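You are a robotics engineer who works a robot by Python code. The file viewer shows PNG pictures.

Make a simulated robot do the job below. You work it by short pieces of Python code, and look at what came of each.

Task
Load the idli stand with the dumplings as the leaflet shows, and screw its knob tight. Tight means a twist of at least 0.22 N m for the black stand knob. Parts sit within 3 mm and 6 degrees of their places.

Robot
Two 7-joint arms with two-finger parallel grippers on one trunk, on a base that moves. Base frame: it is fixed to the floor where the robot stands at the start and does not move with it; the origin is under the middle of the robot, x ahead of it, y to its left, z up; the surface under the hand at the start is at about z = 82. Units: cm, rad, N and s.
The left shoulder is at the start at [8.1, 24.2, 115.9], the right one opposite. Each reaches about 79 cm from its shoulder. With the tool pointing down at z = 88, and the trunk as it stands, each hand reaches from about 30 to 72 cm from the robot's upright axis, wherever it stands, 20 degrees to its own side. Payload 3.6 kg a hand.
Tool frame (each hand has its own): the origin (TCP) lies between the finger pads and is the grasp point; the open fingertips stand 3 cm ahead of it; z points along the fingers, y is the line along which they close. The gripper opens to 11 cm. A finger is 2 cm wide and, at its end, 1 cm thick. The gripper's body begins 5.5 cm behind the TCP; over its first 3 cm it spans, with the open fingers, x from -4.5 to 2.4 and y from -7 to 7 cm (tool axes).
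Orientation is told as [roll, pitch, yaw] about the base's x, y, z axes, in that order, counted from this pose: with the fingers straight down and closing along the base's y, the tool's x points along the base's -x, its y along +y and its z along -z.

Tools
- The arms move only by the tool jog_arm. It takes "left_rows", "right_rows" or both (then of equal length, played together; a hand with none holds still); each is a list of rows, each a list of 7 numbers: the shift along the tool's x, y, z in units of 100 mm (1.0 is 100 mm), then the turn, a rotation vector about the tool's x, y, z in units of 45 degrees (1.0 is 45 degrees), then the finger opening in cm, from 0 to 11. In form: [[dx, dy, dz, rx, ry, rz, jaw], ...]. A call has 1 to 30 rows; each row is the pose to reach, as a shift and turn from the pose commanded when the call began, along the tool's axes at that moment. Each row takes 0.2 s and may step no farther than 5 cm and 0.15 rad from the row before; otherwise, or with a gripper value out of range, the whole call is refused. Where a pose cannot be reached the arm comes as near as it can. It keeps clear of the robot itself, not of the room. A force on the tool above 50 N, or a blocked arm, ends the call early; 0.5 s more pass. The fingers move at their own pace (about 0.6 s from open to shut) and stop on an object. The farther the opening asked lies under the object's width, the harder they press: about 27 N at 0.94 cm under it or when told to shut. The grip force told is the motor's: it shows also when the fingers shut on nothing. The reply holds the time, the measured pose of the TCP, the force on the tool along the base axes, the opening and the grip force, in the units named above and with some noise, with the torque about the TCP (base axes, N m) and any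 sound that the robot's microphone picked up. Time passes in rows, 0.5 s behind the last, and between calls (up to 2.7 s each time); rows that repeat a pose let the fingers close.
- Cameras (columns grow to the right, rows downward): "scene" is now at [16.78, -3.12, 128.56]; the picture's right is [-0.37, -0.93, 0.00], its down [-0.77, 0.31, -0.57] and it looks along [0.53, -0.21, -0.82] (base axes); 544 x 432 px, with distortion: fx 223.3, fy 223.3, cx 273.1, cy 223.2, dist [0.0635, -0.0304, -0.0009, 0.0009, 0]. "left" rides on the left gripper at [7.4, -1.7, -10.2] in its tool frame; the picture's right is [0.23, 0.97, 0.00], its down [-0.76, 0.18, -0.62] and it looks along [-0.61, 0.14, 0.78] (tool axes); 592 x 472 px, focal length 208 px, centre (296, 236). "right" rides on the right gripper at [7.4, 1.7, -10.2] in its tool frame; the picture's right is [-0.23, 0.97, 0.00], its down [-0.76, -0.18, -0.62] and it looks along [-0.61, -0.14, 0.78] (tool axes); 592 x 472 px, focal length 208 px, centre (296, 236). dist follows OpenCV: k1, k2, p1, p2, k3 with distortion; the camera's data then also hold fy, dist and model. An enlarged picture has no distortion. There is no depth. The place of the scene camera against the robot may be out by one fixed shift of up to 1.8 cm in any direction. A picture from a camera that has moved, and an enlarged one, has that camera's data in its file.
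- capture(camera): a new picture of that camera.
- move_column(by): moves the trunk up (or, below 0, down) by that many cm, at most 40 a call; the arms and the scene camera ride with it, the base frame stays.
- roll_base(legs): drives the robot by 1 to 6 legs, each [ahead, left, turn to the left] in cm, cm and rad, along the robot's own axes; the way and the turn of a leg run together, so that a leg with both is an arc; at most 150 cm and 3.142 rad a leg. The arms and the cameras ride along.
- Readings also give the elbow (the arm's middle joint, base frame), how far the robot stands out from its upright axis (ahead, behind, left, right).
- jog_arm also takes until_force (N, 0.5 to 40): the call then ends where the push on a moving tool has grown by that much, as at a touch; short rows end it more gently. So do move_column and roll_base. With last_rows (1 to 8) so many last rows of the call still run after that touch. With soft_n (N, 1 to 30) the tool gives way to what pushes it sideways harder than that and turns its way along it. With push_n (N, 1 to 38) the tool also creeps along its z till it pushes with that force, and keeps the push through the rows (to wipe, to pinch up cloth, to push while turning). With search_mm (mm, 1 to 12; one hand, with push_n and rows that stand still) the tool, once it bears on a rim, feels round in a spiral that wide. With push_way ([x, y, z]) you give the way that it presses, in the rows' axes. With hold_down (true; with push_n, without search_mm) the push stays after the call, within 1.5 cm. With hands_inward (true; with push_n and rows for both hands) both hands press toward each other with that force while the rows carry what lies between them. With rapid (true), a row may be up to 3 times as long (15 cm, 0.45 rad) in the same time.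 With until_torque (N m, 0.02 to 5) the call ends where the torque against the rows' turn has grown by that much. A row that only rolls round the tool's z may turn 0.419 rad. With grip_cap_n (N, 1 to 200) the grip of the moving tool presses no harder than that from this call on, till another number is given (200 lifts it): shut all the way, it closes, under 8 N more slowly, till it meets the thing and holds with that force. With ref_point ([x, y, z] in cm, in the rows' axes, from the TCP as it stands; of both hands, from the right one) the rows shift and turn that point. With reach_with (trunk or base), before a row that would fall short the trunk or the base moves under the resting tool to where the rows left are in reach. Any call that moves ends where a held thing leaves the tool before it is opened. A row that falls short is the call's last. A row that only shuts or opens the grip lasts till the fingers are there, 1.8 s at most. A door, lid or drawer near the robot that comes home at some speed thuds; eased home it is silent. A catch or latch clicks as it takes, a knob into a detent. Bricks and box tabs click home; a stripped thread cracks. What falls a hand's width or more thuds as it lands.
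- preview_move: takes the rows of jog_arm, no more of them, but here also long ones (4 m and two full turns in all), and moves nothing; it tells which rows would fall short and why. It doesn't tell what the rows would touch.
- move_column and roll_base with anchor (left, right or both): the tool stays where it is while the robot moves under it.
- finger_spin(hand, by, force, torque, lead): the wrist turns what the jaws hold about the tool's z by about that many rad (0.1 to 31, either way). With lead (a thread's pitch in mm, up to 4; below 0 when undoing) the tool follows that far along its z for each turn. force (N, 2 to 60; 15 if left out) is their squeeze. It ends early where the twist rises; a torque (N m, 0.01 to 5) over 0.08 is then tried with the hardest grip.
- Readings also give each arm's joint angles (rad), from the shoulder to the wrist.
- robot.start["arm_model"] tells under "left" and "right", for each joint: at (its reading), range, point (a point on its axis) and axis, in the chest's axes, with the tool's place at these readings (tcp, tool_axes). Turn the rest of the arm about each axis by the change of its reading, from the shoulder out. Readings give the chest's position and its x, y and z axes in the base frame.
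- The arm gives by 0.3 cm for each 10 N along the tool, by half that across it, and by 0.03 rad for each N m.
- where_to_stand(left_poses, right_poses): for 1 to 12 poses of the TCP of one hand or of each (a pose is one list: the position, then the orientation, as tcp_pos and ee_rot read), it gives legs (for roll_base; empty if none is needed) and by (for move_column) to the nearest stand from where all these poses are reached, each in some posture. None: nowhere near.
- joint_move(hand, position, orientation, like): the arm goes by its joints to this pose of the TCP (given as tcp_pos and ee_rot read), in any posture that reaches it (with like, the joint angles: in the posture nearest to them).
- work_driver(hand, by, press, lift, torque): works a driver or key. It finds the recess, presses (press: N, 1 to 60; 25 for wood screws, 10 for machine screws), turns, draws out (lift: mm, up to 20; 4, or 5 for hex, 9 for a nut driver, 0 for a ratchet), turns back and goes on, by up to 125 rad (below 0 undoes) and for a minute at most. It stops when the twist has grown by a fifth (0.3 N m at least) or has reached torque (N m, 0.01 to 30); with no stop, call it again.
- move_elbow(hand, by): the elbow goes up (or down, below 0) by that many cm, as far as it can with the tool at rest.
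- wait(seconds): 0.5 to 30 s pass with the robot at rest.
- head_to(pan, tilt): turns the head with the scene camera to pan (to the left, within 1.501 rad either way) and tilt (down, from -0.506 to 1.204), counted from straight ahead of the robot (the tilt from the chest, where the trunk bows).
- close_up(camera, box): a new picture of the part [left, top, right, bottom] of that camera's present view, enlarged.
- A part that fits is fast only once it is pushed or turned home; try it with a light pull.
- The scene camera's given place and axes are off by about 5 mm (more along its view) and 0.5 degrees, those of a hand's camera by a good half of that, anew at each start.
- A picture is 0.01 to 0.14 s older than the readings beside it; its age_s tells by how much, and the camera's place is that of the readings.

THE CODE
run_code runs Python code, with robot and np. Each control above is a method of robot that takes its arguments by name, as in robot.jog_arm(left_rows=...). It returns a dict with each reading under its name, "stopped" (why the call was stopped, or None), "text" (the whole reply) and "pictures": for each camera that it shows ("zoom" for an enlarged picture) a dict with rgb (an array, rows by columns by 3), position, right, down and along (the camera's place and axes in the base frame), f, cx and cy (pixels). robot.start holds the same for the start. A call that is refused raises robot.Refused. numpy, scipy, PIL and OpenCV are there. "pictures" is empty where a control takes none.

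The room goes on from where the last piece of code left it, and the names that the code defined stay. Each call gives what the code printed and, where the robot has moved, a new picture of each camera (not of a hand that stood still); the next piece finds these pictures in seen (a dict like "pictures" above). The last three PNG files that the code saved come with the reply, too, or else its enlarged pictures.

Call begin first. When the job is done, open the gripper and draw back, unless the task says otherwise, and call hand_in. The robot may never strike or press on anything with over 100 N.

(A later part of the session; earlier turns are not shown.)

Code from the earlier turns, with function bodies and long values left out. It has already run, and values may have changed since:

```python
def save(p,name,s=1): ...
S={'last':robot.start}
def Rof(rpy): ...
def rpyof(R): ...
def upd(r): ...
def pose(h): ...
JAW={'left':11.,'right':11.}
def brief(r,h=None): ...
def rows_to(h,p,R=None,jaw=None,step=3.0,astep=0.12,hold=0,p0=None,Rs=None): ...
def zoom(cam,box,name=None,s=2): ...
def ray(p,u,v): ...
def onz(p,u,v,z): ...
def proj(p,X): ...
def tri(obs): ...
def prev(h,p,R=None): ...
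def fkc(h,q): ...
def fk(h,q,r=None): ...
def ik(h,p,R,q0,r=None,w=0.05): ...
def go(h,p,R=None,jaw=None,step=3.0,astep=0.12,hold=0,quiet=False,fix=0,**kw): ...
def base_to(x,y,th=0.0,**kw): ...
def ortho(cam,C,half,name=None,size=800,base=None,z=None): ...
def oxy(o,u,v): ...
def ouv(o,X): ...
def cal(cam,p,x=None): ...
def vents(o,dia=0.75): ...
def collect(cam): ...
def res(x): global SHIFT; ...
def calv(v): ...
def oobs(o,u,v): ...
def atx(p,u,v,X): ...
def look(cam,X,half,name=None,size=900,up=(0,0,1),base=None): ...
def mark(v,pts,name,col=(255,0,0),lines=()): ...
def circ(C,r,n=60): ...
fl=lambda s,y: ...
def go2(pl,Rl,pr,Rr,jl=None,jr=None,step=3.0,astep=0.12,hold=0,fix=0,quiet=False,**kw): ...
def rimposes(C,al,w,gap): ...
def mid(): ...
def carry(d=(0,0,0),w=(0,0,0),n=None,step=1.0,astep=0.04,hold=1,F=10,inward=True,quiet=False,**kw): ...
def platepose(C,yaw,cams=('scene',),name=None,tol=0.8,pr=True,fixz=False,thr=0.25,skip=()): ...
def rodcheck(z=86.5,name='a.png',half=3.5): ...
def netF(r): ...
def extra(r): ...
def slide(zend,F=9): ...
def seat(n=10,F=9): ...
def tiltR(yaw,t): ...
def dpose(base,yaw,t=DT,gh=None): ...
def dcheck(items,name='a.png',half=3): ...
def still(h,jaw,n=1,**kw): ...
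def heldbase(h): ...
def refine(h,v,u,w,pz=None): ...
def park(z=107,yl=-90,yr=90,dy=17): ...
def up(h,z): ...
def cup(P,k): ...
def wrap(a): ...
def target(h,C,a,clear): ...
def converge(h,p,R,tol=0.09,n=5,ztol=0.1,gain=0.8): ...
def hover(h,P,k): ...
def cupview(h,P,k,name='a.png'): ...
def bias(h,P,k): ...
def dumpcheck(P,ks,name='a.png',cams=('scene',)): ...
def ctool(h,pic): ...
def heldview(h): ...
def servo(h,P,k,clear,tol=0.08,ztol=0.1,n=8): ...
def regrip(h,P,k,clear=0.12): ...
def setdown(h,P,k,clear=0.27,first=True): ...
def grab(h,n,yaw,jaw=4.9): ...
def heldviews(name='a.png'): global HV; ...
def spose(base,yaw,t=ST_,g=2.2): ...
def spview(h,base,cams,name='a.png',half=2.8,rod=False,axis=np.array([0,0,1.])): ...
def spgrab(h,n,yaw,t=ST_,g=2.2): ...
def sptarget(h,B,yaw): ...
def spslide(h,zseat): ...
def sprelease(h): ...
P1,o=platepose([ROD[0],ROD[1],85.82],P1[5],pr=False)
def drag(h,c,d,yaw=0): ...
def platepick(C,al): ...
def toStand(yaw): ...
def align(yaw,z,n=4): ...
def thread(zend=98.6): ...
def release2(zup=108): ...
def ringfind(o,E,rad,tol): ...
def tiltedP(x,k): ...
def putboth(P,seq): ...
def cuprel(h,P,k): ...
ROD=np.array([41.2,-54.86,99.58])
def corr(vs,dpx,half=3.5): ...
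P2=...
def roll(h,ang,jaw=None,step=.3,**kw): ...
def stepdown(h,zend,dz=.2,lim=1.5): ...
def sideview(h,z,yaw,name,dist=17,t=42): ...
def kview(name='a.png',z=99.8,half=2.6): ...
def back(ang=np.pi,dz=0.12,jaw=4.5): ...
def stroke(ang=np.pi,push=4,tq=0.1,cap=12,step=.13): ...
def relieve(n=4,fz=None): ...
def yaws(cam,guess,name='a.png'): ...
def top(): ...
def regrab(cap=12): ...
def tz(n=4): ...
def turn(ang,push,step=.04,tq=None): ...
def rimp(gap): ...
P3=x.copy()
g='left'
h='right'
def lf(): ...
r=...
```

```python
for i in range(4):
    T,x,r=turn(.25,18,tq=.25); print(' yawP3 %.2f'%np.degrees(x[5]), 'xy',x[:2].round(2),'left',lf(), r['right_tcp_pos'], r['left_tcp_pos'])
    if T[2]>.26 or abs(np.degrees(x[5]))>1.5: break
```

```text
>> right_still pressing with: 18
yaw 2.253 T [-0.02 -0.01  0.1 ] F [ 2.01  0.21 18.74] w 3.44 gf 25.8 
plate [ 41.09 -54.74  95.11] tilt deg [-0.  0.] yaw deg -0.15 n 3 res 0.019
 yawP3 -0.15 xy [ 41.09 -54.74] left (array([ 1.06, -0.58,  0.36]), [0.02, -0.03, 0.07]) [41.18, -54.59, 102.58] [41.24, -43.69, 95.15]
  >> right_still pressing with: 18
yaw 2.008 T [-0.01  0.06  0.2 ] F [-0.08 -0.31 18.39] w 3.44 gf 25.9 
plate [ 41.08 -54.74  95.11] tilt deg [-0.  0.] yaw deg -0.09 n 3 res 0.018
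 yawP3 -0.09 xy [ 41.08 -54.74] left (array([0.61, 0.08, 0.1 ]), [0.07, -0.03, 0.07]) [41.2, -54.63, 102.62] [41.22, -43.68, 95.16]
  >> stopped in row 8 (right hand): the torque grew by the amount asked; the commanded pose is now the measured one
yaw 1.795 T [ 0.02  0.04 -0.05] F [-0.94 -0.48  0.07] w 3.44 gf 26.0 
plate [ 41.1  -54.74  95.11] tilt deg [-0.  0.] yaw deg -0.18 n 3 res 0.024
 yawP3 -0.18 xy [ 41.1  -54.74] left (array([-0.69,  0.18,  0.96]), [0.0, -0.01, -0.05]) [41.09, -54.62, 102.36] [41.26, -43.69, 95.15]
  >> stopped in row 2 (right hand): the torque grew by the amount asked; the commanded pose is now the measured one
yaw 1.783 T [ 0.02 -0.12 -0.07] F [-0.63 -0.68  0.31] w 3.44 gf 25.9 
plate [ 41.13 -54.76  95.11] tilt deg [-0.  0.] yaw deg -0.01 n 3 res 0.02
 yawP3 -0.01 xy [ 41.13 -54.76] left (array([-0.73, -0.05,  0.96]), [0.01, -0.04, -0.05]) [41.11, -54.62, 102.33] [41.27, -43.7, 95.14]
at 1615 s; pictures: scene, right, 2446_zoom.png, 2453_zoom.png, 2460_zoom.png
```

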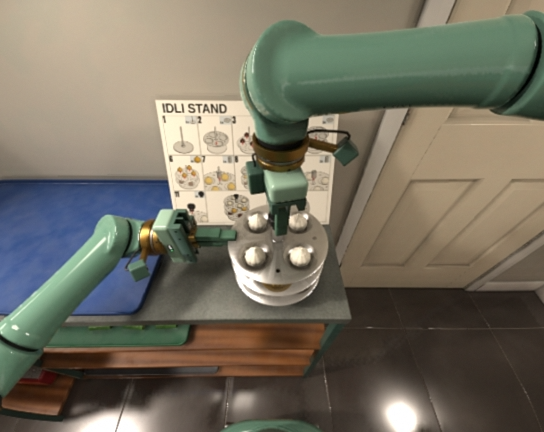

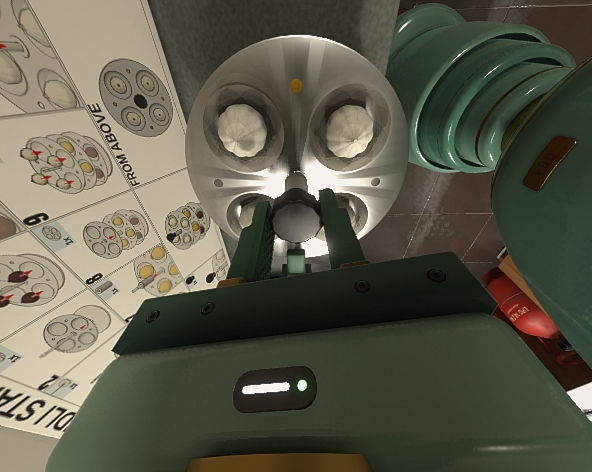

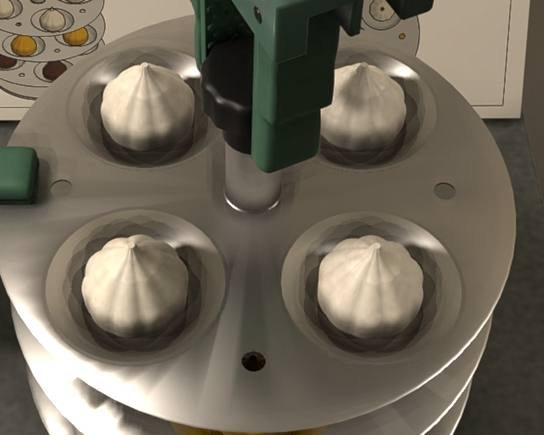

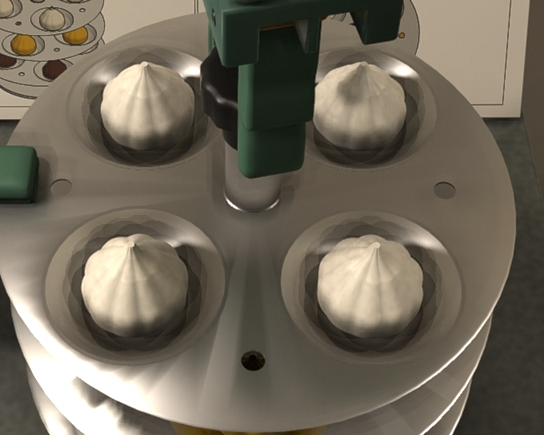

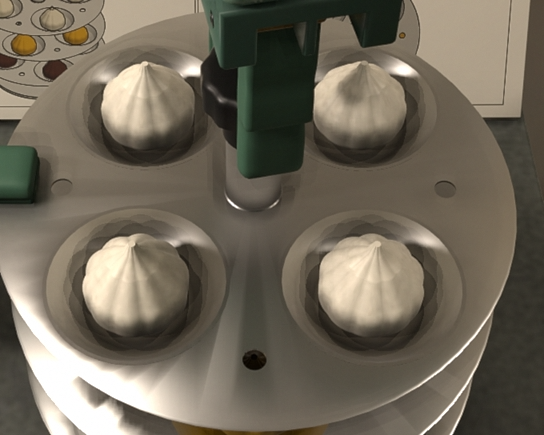

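```python
T,x,r=turn(0,15); print('left',lf(), r['right_tcp_pos'])
for i in range(5):
    T,x,r=turn(.008,15); print(' yawP3 %.2f'%np.degrees(x[5]), 'xy',x[:2].round(2),'left',lf(), r['right_tcp_pos'], r['left_tcp_pos'])
    if T[2]>.27 or abs(np.degrees(x[5]))>1.5: break
```

```text
  >> right_still pressing with: 15
yaw 1.785 T [-0.07  0.01  0.01] F [-1.45 -2.44 15.64] w 3.44 gf 26.2 
plate [ 41.12 -54.76  95.11] tilt deg [-0.  0.] yaw deg 0.22 n 3 res 0.022
left (array([ 0.55,  0.45, -0.02]), [0.05, -0.01, 0.03]) [41.11, -54.61, 102.32]
  >> right_still pressing with: 15
yaw 1.778 T [-0.04 -0.15  0.1 ] F [-1.72 -2.48 14.55] w 3.44 gf 25.6 
plate [ 41.13 -54.75  95.11] tilt deg [-0.  0.] yaw deg 0.22 n 3 res 0.018
 yawP3 0.22 xy [ 41.13 -54.75] left (array([0.47, 0.34, 0.22]), [0.04, -0.05, 0.09]) [41.12, -54.61, 102.32] [41.22, -43.69, 95.16]
  >> right_still pressing with: 15
yaw 1.769 T [-0.04 -0.14  0.1 ] F [-1.64 -2.34 14.5 ] w 3.44 gf 26.8 
plate [ 41.12 -54.74  95.11] tilt deg [-0.  0.] yaw deg 0.23 n 3 res 0.02
 yawP3 0.23 xy [ 41.12 -54.74] left (array([1.07, 0.57, 0.22]), [0.01, -0.03, 0.08]) [41.12, -54.61, 102.32] [41.22, -43.69, 95.16]
  >> right_still pressing with: 15
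yaw 1.761 T [-0.04 -0.11  0.1 ] F [-1.66 -2.29 14.62] w 3.44 gf 26.1 
plate [ 41.13 -54.74  95.11] tilt deg [-0.  0.] yaw deg 0.24 n 3 res 0.017
 yawP3 0.24 xy [ 41.13 -54.74] left (array([0.82, 0.39, 0.02]), [0.04, -0.01, 0.09]) [41.12, -54.6, 102.32] [41.22, -43.69, 95.16]
  >> right_still pressing with: 15
yaw 1.758 T [-0.07  0.11  0.1 ] F [-0.6  -2.46 14.96] w 3.44 gf 25.6 
plate [ 41.13 -54.74  95.11] tilt deg [-0.  0.] yaw deg 0.2 n 3 res 0.016
 yawP3 0.20 xy [ 41.13 -54.74] left (array([0.31, 0.31, 0.07]), [0.05, -0.03, 0.03]) [41.12, -54.6, 102.32] [41.23, -43.68, 95.16]
  >> right_still pressing with: 15
yaw 1.749 T [-0.06  0.09  0.33] F [-0.61 -2.   14.88] w 3.44 gf 26.1 
plate [ 41.13 -54.74  95.11] tilt deg [-0.  0.] yaw deg 0.18 n 3 res 0.018
 yawP3 0.18 xy [ 41.13 -54.74] left (array([ 1.04,  0.83, -0.3 ]), [0.05, 0.0, 0.06]) [41.12, -54.6, 102.31] [41.23, -43.68, 95.16]
at 1632 s; pictures: scene, 2489_zoom.png, 2496_zoom.png, 2503_zoom.png
```

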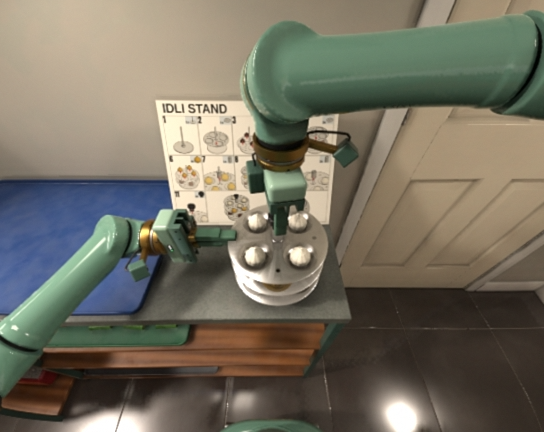

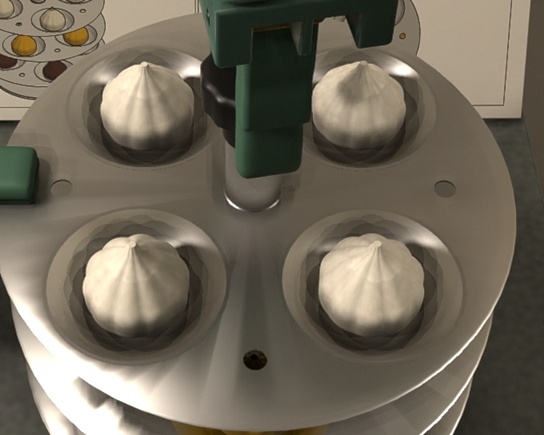

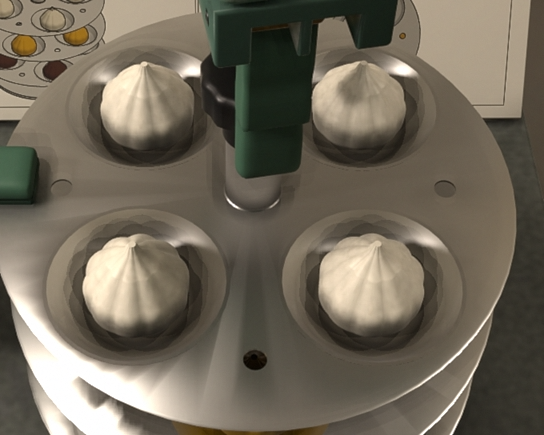

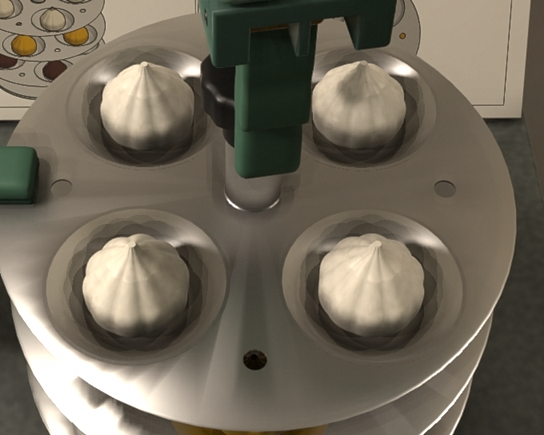

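```python
T,F=tz(8); print(T,F,lf())
for i in range(3):
    T,x,r=turn(.004,15); print(' yawP3 %.2f'%np.degrees(x[5]), 'xy',x[:2].round(2),'left',lf(), r['right_tcp_pos'], r['left_tcp_pos'])
    if T[2]>.36 or abs(np.degrees(x[5]))>1.5: break
```

```text
[-0.05  0.08  0.29] [-0.67 -2.05 14.73] (array([0.61, 0.57, 0.06]), [0.05, -0.02, 0.08])
  >> right_still pressing with: 15
yaw 1.748 T [-0.04  0.06  0.24] F [-0.78 -2.86 15.14] w 3.44 gf 25.9 
plate [ 41.13 -54.73  95.11] tilt deg [-0.  0.] yaw deg 0.22 n 3 res 0.018
 yawP3 0.22 xy [ 41.13 -54.73] left (array([0.32, 1.05, 0.17]), [0.04, -0.06, 0.06]) [41.12, -54.59, 102.31] [41.23, -43.68, 95.16]
  >> right_still pressing with: 15
yaw 1.739 T [-0.04 -0.1   0.36] F [-1.25 -2.34 14.47] w 3.44 gf 26.0 
plate [ 41.14 -54.73  95.11] tilt deg [-0.  0.] yaw deg 0.26 n 3 res 0.019
 yawP3 0.26 xy [ 41.14 -54.73] left (array([0.54, 0.75, 0.28]), [0.04, -0.05, 0.07]) [41.24, -54.59, 102.25] [41.23, -43.67, 95.16]
at 1641 s; pictures: scene, 2519_zoom.png, 2526_zoom.png
```

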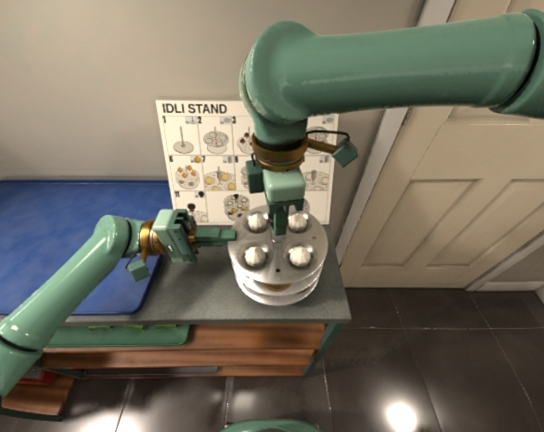

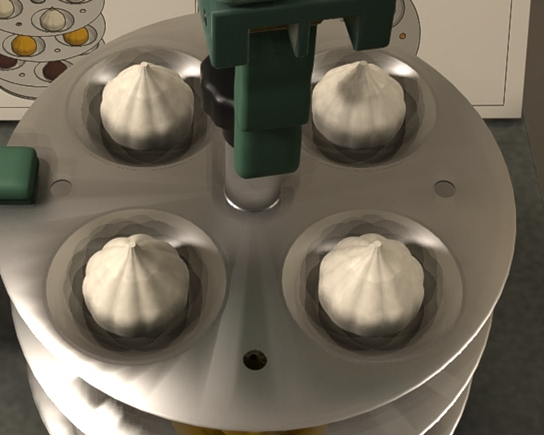

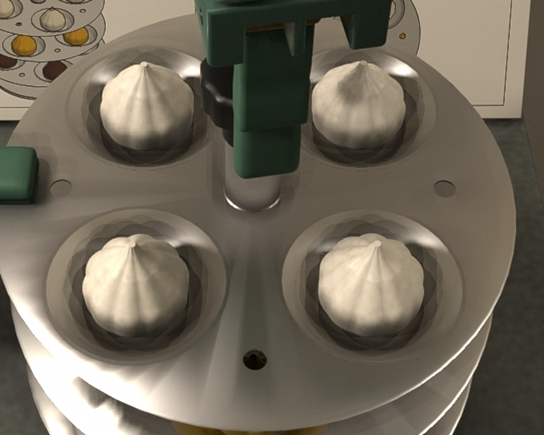

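```python
for i in range(4):
    T,x,r=turn(.012,15); print(' yawP3 %.2f'%np.degrees(x[5]), 'xy',x[:2].round(2),'left',lf(), r['right_tcp_pos'], r['left_tcp_pos'])
    if T[2]>.40 or abs(np.degrees(x[5]))>1.0: break
```

```text
>> right_still pressing with: 15
yaw 1.735 T [-0.06  0.04  0.39] F [-0.71 -2.23 14.64] w 3.44 gf 25.5 
plate [ 41.14 -54.74  95.11] tilt deg [-0.  0.] yaw deg 0.24 n 3 res 0.02
 yawP3 0.24 xy [ 41.14 -54.74] left (array([0.55, 0.77, 0.37]), [0.06, -0.02, 0.09]) [41.23, -54.58, 102.25] [41.23, -43.67, 95.16]
  >> right_still pressing with: 15
yaw 1.721 T [-0.04  0.05  0.41] F [-0.69 -2.02 14.68] w 3.44 gf 26.2 
plate [ 41.14 -54.72  95.11] tilt deg [-0.  0.] yaw deg 0.27 n 3 res 0.019
 yawP3 0.27 xy [ 41.14 -54.72] left (array([0.48, 0.98, 0.6 ]), [0.02, -0.03, 0.06]) [41.24, -54.59, 102.23] [41.23, -43.67, 95.16]
at 1647 s; pictures: scene, 2534_zoom.png, 2541_zoom.png
```

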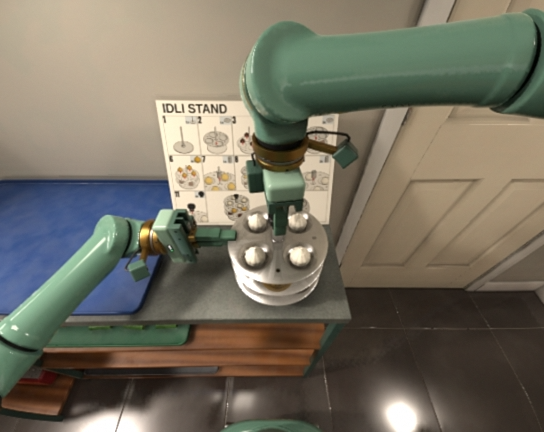

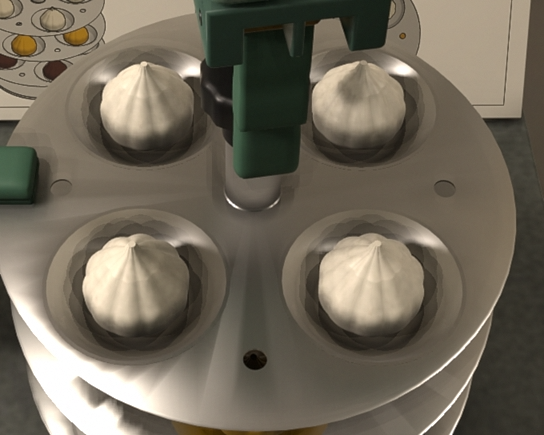

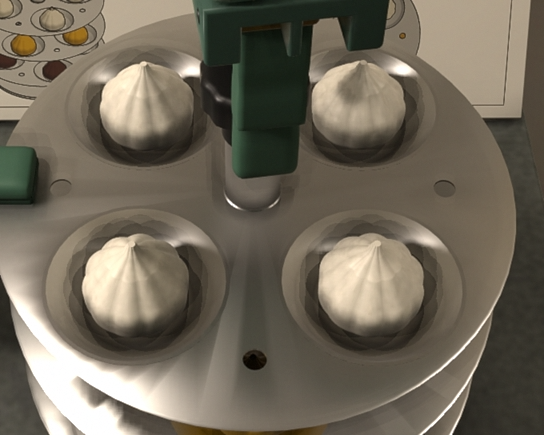

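```python
relieve(5,fz=1)
r=S['last']; print(r['right_torque'], r['right_ee_rot'], r['right_tcp_pos'])
r=still(h,4.7,4); print(r['right_tcp_pos'], r['right_grip_width'], r['right_mean force'])
print(top())
r=still(g,2.0,4); print(r['left_tcp_pos'], r['left_grip_width'], r['left_mean force'])
print(top())
```

```text
F [-0.79 -1.64 14.85]
F [ 2.25  0.78 12.24]
F [0.2  1.63 7.82]
F [-0.98 -1.12  3.18]
F [-0.78 -0.98  3.51]
[0.0, -0.05, 0.26] [-0.003, -0.003, 1.719] [41.24, -54.6, 102.23]
[41.38, -54.61, 102.17] 4.73 [-0.12, 0.16, 0.6]

plate [ 41.15 -54.74  95.11] tilt deg [-0.  0.] yaw deg 0.11 n 3 res 0.02
[ 41.15 -54.74  95.11  -0.     0.     0.  ]
[41.28, -43.67, 95.15] 1.97 [-0.17, 0.22, 0.08]

plate [ 41.15 -54.73  95.11] tilt deg [-0.  0.] yaw deg -0.01 n 3 res 0.018
[ 41.15 -54.73  95.11  -0.     0.    -0.  ]
at 1656 s; pictures: scene, right, left, 2555_zoom.png, 2558_zoom.png
```

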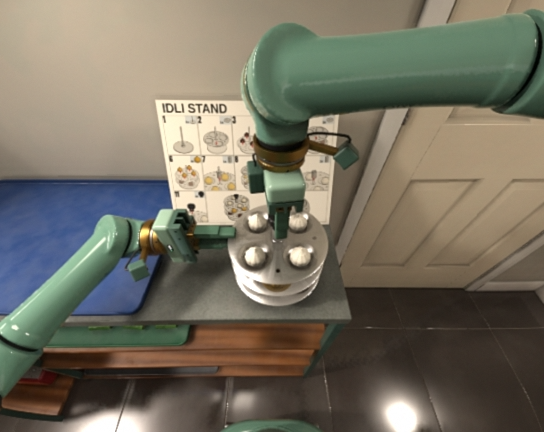

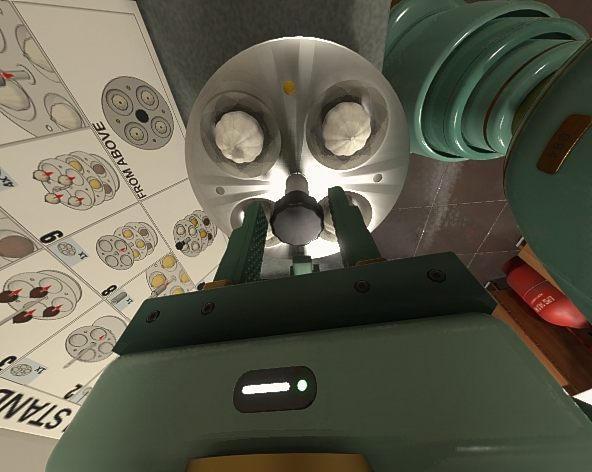

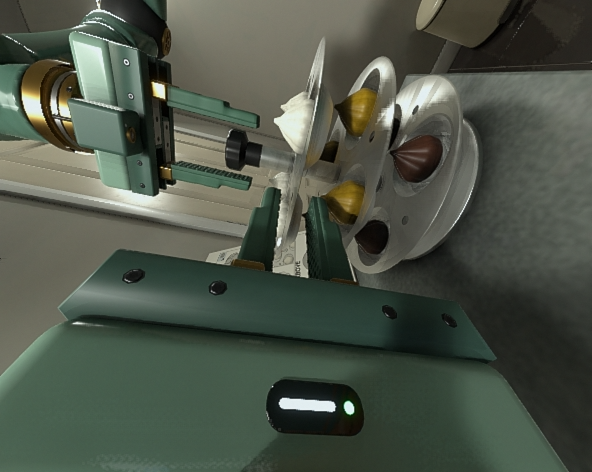

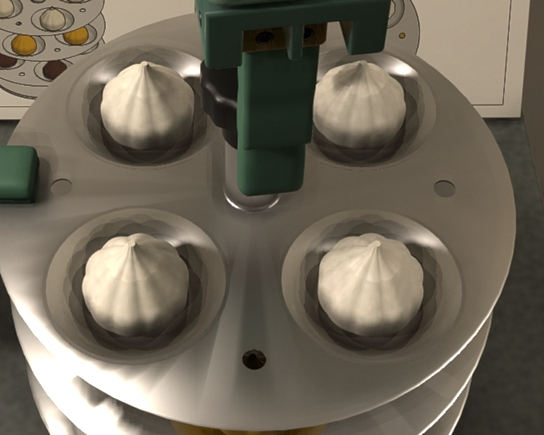

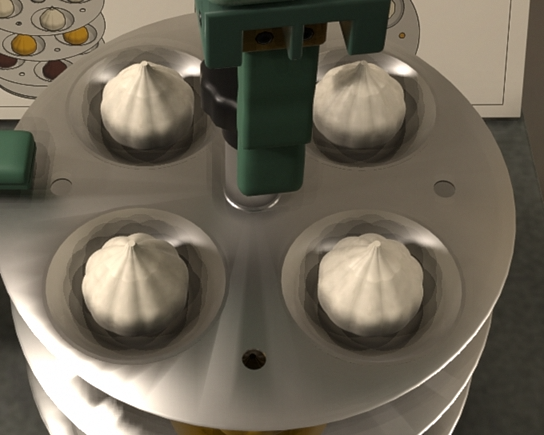

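```python
pp,RR=pose(g); go(g,pp+np.array([0,7,0]),RR,until_force=4)
pp,RR=pose(h); go(h,pp+np.array([0,0,9]),RR,until_force=4)
print(top())
```

```text
left t 1659.7 pos [41.28, -36.68, 95.01] rot [-1.574, 0.002, -0.007] F [-0.6, -0.2, -0.1] T [-0.01, -0.01, 0.01] w 1.97 gf 0.1 stop None
right t 1663.7 pos [41.45, -54.85, 111.13] rot [-0.003, -0.003, 1.709] F [0.3, -0.5, 0.3] T [0.02, -0.01, 0.02] w 4.73 gf 0.0 stop None

plate [ 41.18 -54.74  95.11] tilt deg [-0. -0.] yaw deg -0.17 n 3 res 0.013
[ 41.18 -54.74  95.11  -0.    -0.    -0.  ]
at 1664 s; pictures: scene, right, left, 2563_zoom.png
```

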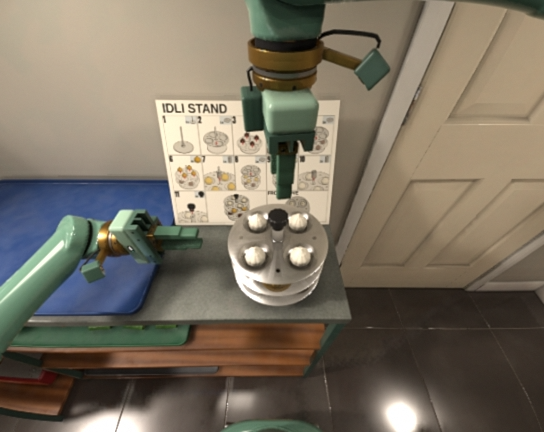

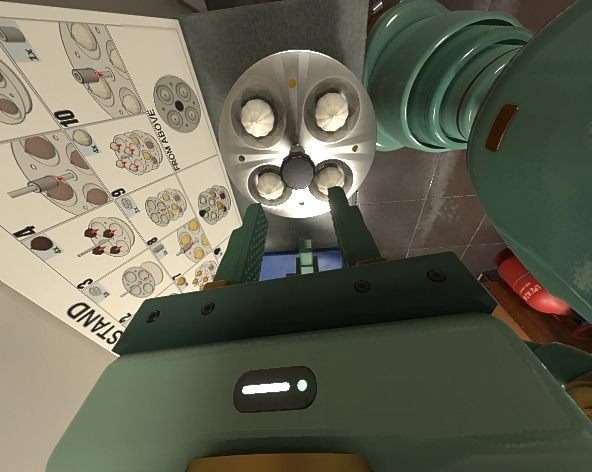

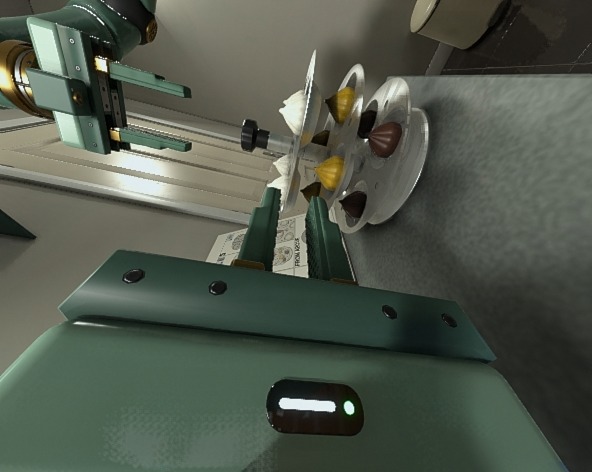

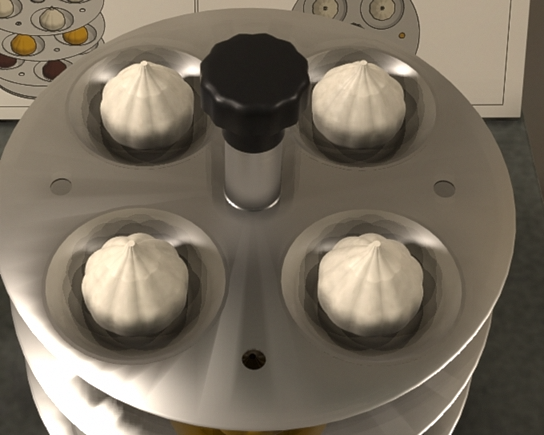

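```python
x=top(); ROD=np.array([x[0],x[1]]+list(ROD[2:])); P3[:2]=x[:2]; P3[5]=x[5]; print(ROD,P3)
pp,RR=pose(g); go(g,np.array([42,-32,106]),RR,until_force=6)
go(g,np.array([42.5,-33,106]),tiltR(np.radians(-90),np.radians(45)),jaw=11)
go(g,np.array([42.5,-35,101]),tiltR(np.radians(-90),np.radians(45)),jaw=11,until_force=6)
upd(robot.wait(seconds=.8))
yaws('left',[1.0,45,0],'b.png')
```

```text
plate [ 41.18 -54.74  95.11] tilt deg [ 0. -0.] yaw deg -0.18 n 3 res 0.014
[ 41.18 -54.74  99.58] [ 41.18 -54.74  95.11  -0.    -0.    -0.  ]
left t 1668.8 pos [42.0, -31.75, 106.07] rot [-1.574, 0.002, -0.007] F [0.6, -0.3, 0.3] T [-0.02, -0.05, 0.01] w 1.97 gf 0.1 stop None
left t 1672.2 pos [42.62, -33.34, 105.86] rot [0.002, -0.785, -1.573] F [-0.2, -0.3, -0.3] T [0.03, -0.01, 0.02] w 11.0 gf 0.0 stop None
left t 1674.6 pos [42.5, -34.9, 101.12] rot [-0.004, -0.785, -1.566] F [-0.6, 0.6, 1.3] T [0.03, -0.03, -0.01] w 11.0 gf 0.0 stop None
P1 yaw 0.08 r 7.1 0.28
P2 yaw 43.71 r 7.06 0.52
P2 yaw 43.26 r 6.98 0.3
P3 yaw -0.25 r 7.06 0.44
at 1675 s; pictures: scene, left, b.png
```

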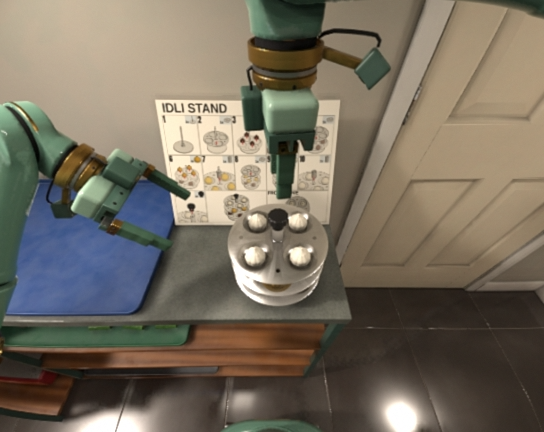

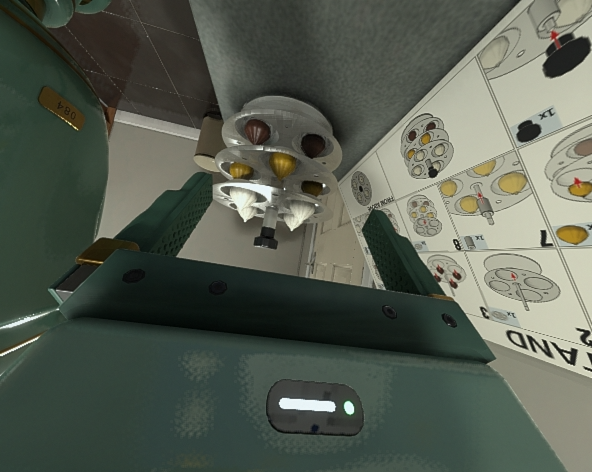

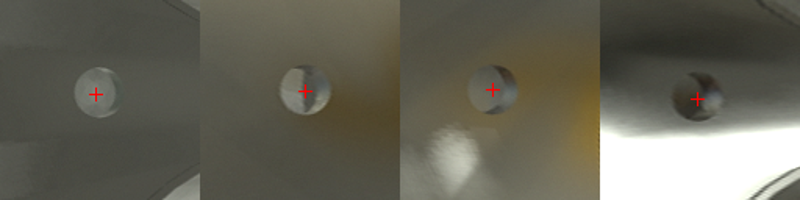

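```python
P1[5]=np.radians(.1); P2[5]=np.radians(43.5); P3[5]=np.radians(-.2)
dumpcheck(P3,[0,3,1,2],'b.png')
v=sideview('left',94,-84,'a.png')
```

```text
at 1678 s; pictures: scene, left, b.png, a.png
```

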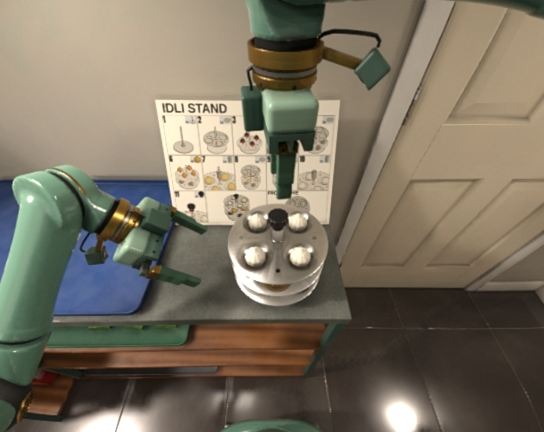

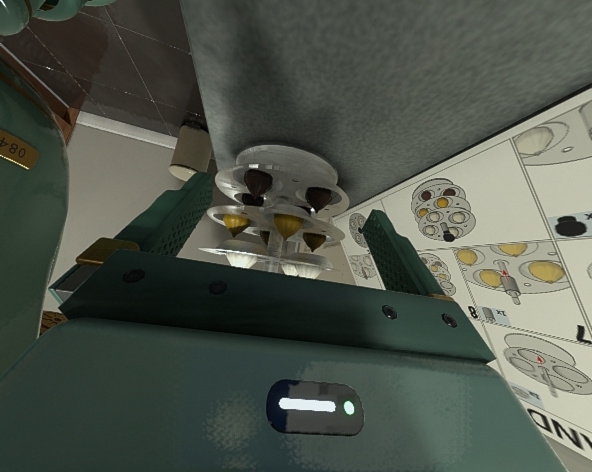

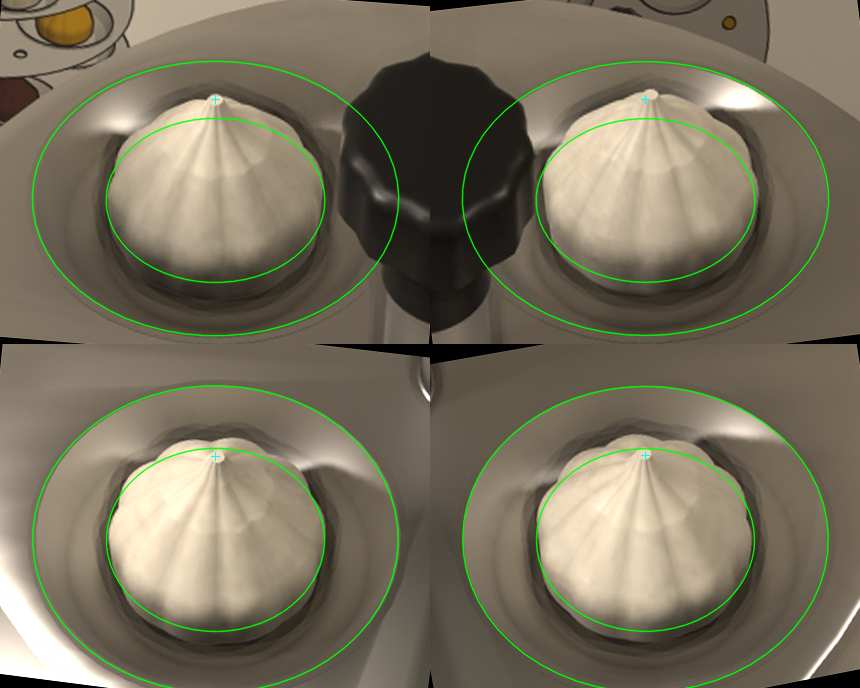

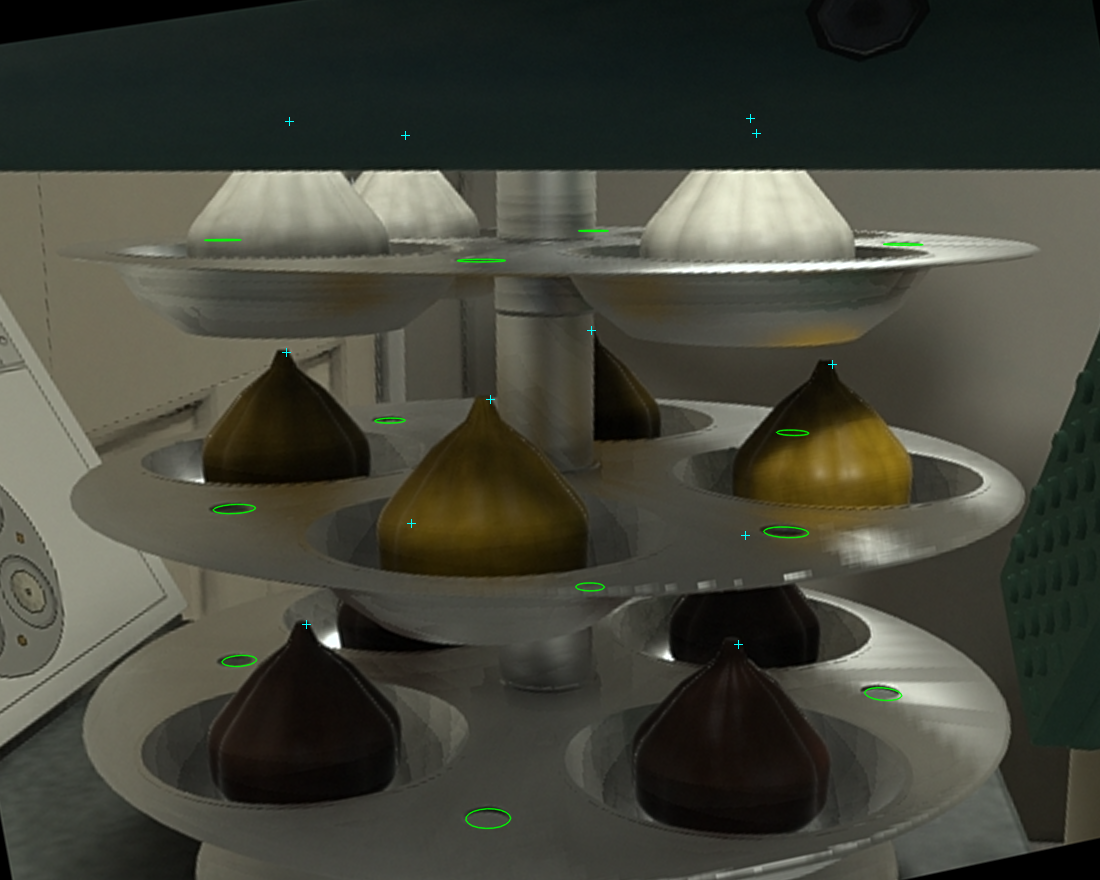

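```python
go(g,np.array([42,-33,104]),tiltR(np.radians(-90),np.radians(45)),jaw=11,until_force=6)
upd(robot.wait(seconds=.6))
v=look('left',np.r_[P3[:2],99],5,size=800); mark(v,[], 'c.png')
pp,RR=pose(h); go(h,np.array([40.5,-72,112]),RR,until_force=6)
go(h,np.array([40.5,-74,106]),tiltR(np.radians(90),np.radians(45)),jaw=11)
go(h,np.array([40.5,-74,100]),tiltR(np.radians(90),np.radians(45)),jaw=11,until_force=6)
upd(robot.wait(seconds=.8))
yaws('right',[0.1,43.5,-.2],'b.png')
v=look(h,np.r_[P3[:2],92],12.5,size=1100)
pts=[];L=[]
for P in (P1,P2,P3):
    for j in range(4):
        C,a=cup(P,j); pts.append(C+[0,0,2.27]); E=np.array([P[0]+7.01*np.cos(a+np.pi/4),P[1]+7.01*np.sin(a+np.pi/4),P[2]]); L.append(circ(E,.375,20))
_=mark(v,pts,'a.png',col=(0,255,255),lines=L)
```

```text
left t 1682.8 pos [42.12, -32.82, 104.45] rot [-0.007, -0.784, -1.567] F [-0.1, 0.0, 0.2] T [-0.03, 0.05, -0.02] w 11.0 gf 0.0 stop None
right t 1690.8 pos [40.39, -71.93, 111.89] rot [-0.003, -0.003, 1.709] F [-0.3, 0.9, -0.3] T [0.0, 0.01, 0.04] w 4.73 gf 0.1 stop None
right t 1692.6 pos [40.39, -73.87, 106.18] rot [-0.005, -0.788, 1.575] F [0.0, -0.4, -0.6] T [0.02, 0.02, -0.01] w 11.01 gf 0.0 stop None
right t 1695.5 pos [40.62, -73.9, 100.0] rot [0.008, -0.778, 1.564] F [-0.4, -0.6, -0.3] T [0.0, -0.02, 0.02] w 11.01 gf 0.1 stop None
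P1 yaw 0.78 r 6.85 0.2
P2 yaw 43.46 r 6.98 0.38
P2 yaw 43.99 r 6.88 0.24
P3 yaw -0.81 r 7.04 1.67
at 1696 s; pictures: scene, right, left, c.png, b.png, a.png
```

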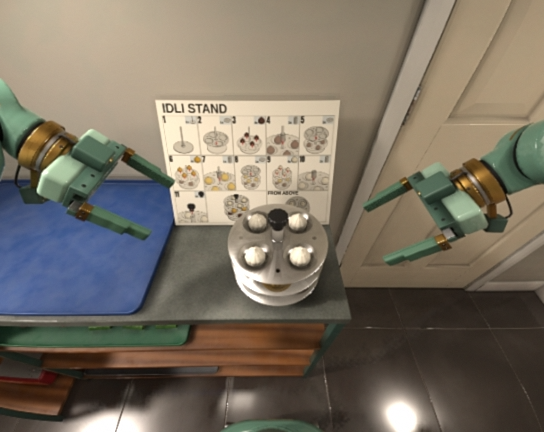

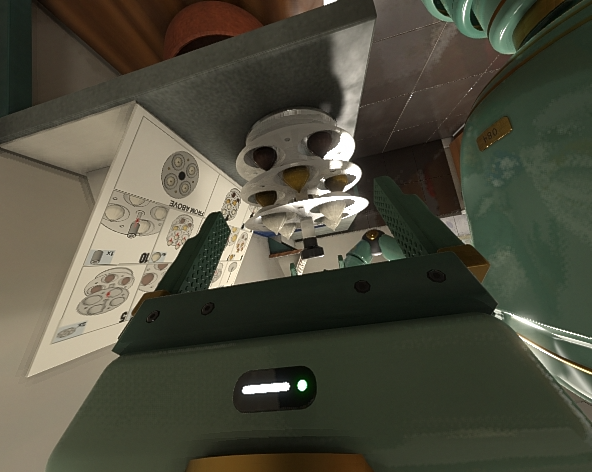

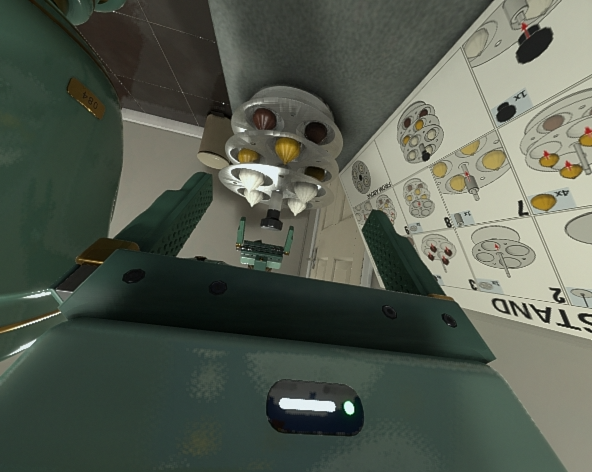

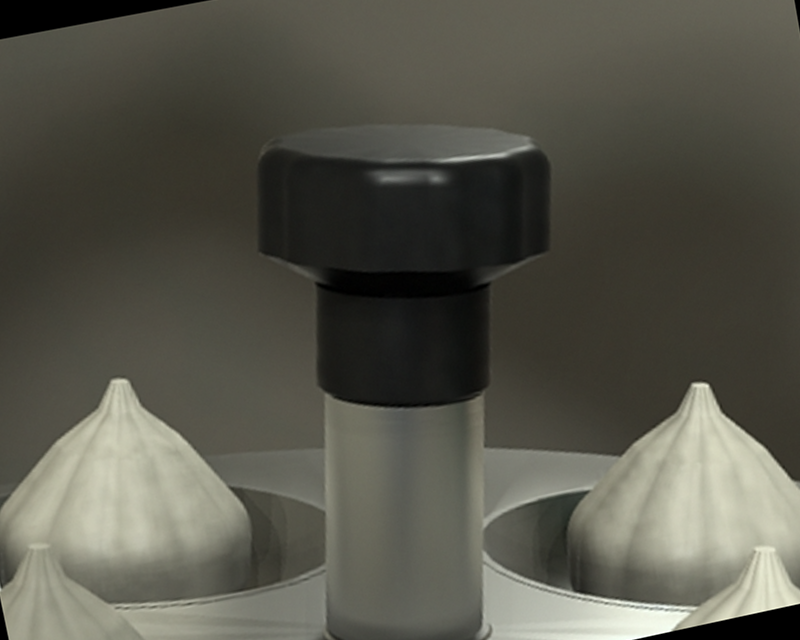

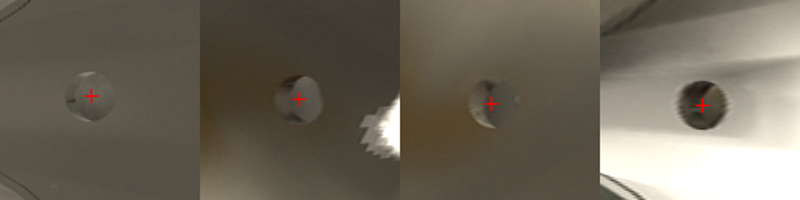

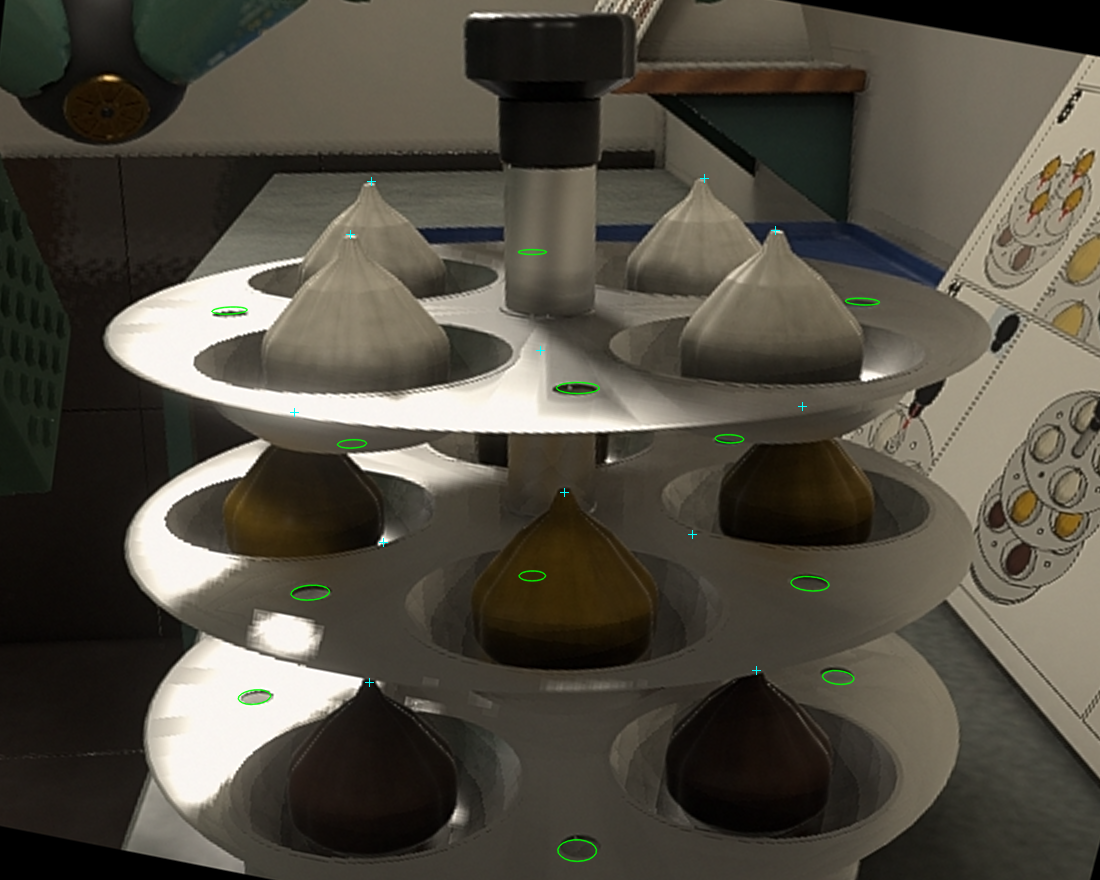

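```python
go(h,np.array([39,-77,110]),tiltR(np.radians(90),np.radians(45)),jaw=11,until_force=6)
go(g,np.array([39,-30,110]),tiltR(np.radians(-90),np.radians(45)),jaw=11,until_force=6)
r=upd(robot.wait(seconds=3)); extra(r)
print(top())
print(r['left_tcp_pos'],r['right_tcp_pos'],r['left_grip_width'],r['right_grip_width'])
```

```text
right t 1700.9 pos [38.8, -77.25, 109.99] rot [-0.002, -0.787, 1.573] F [0.1, 0.7, -0.7] T [0.0, -0.01, 0.0] w 11.01 gf 0.0 stop None
left t 1704.1 pos [38.85, -30.01, 109.78] rot [0.005, -0.784, -1.574] F [-0.5, -0.7, -0.1] T [0.0, -0.03, 0.0] w 11.0 gf 0.1 stop None

plate [ 41.17 -54.73  95.11] tilt deg [-0. -0.] yaw deg -0.15 n 3 res 0.011
[ 41.17 -54.73  95.11  -0.    -0.    -0.  ]
[38.87, -30.01, 109.75] [38.8, -77.24, 109.98] 11.0 11.01
at 1707 s; pictures: scene, right, left, 2608_zoom.png
```

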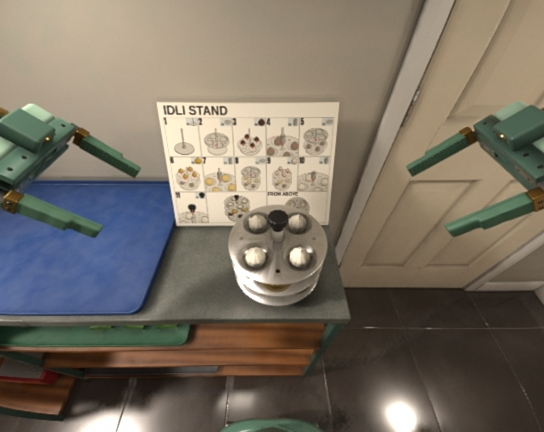

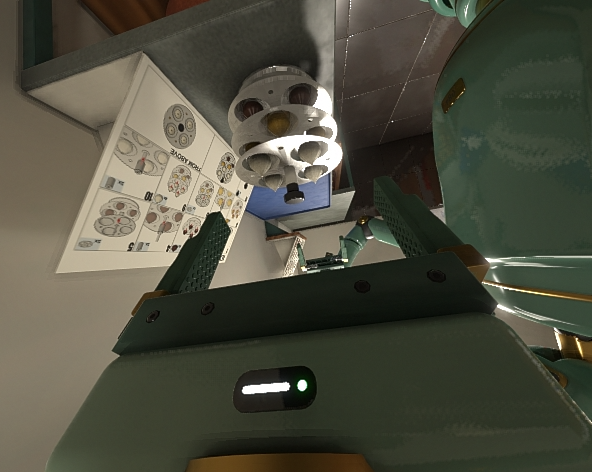

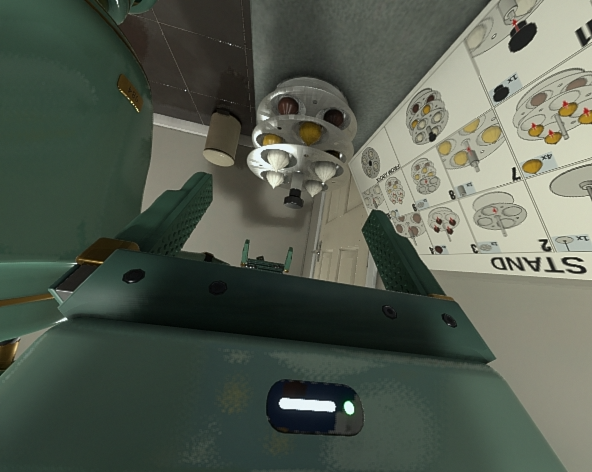

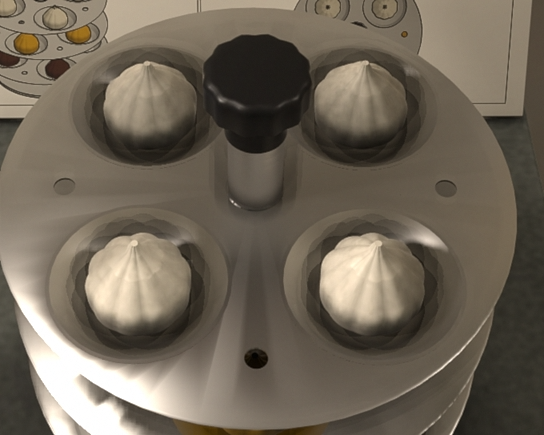

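Request:
hand_in()

```text
Handed in.
```

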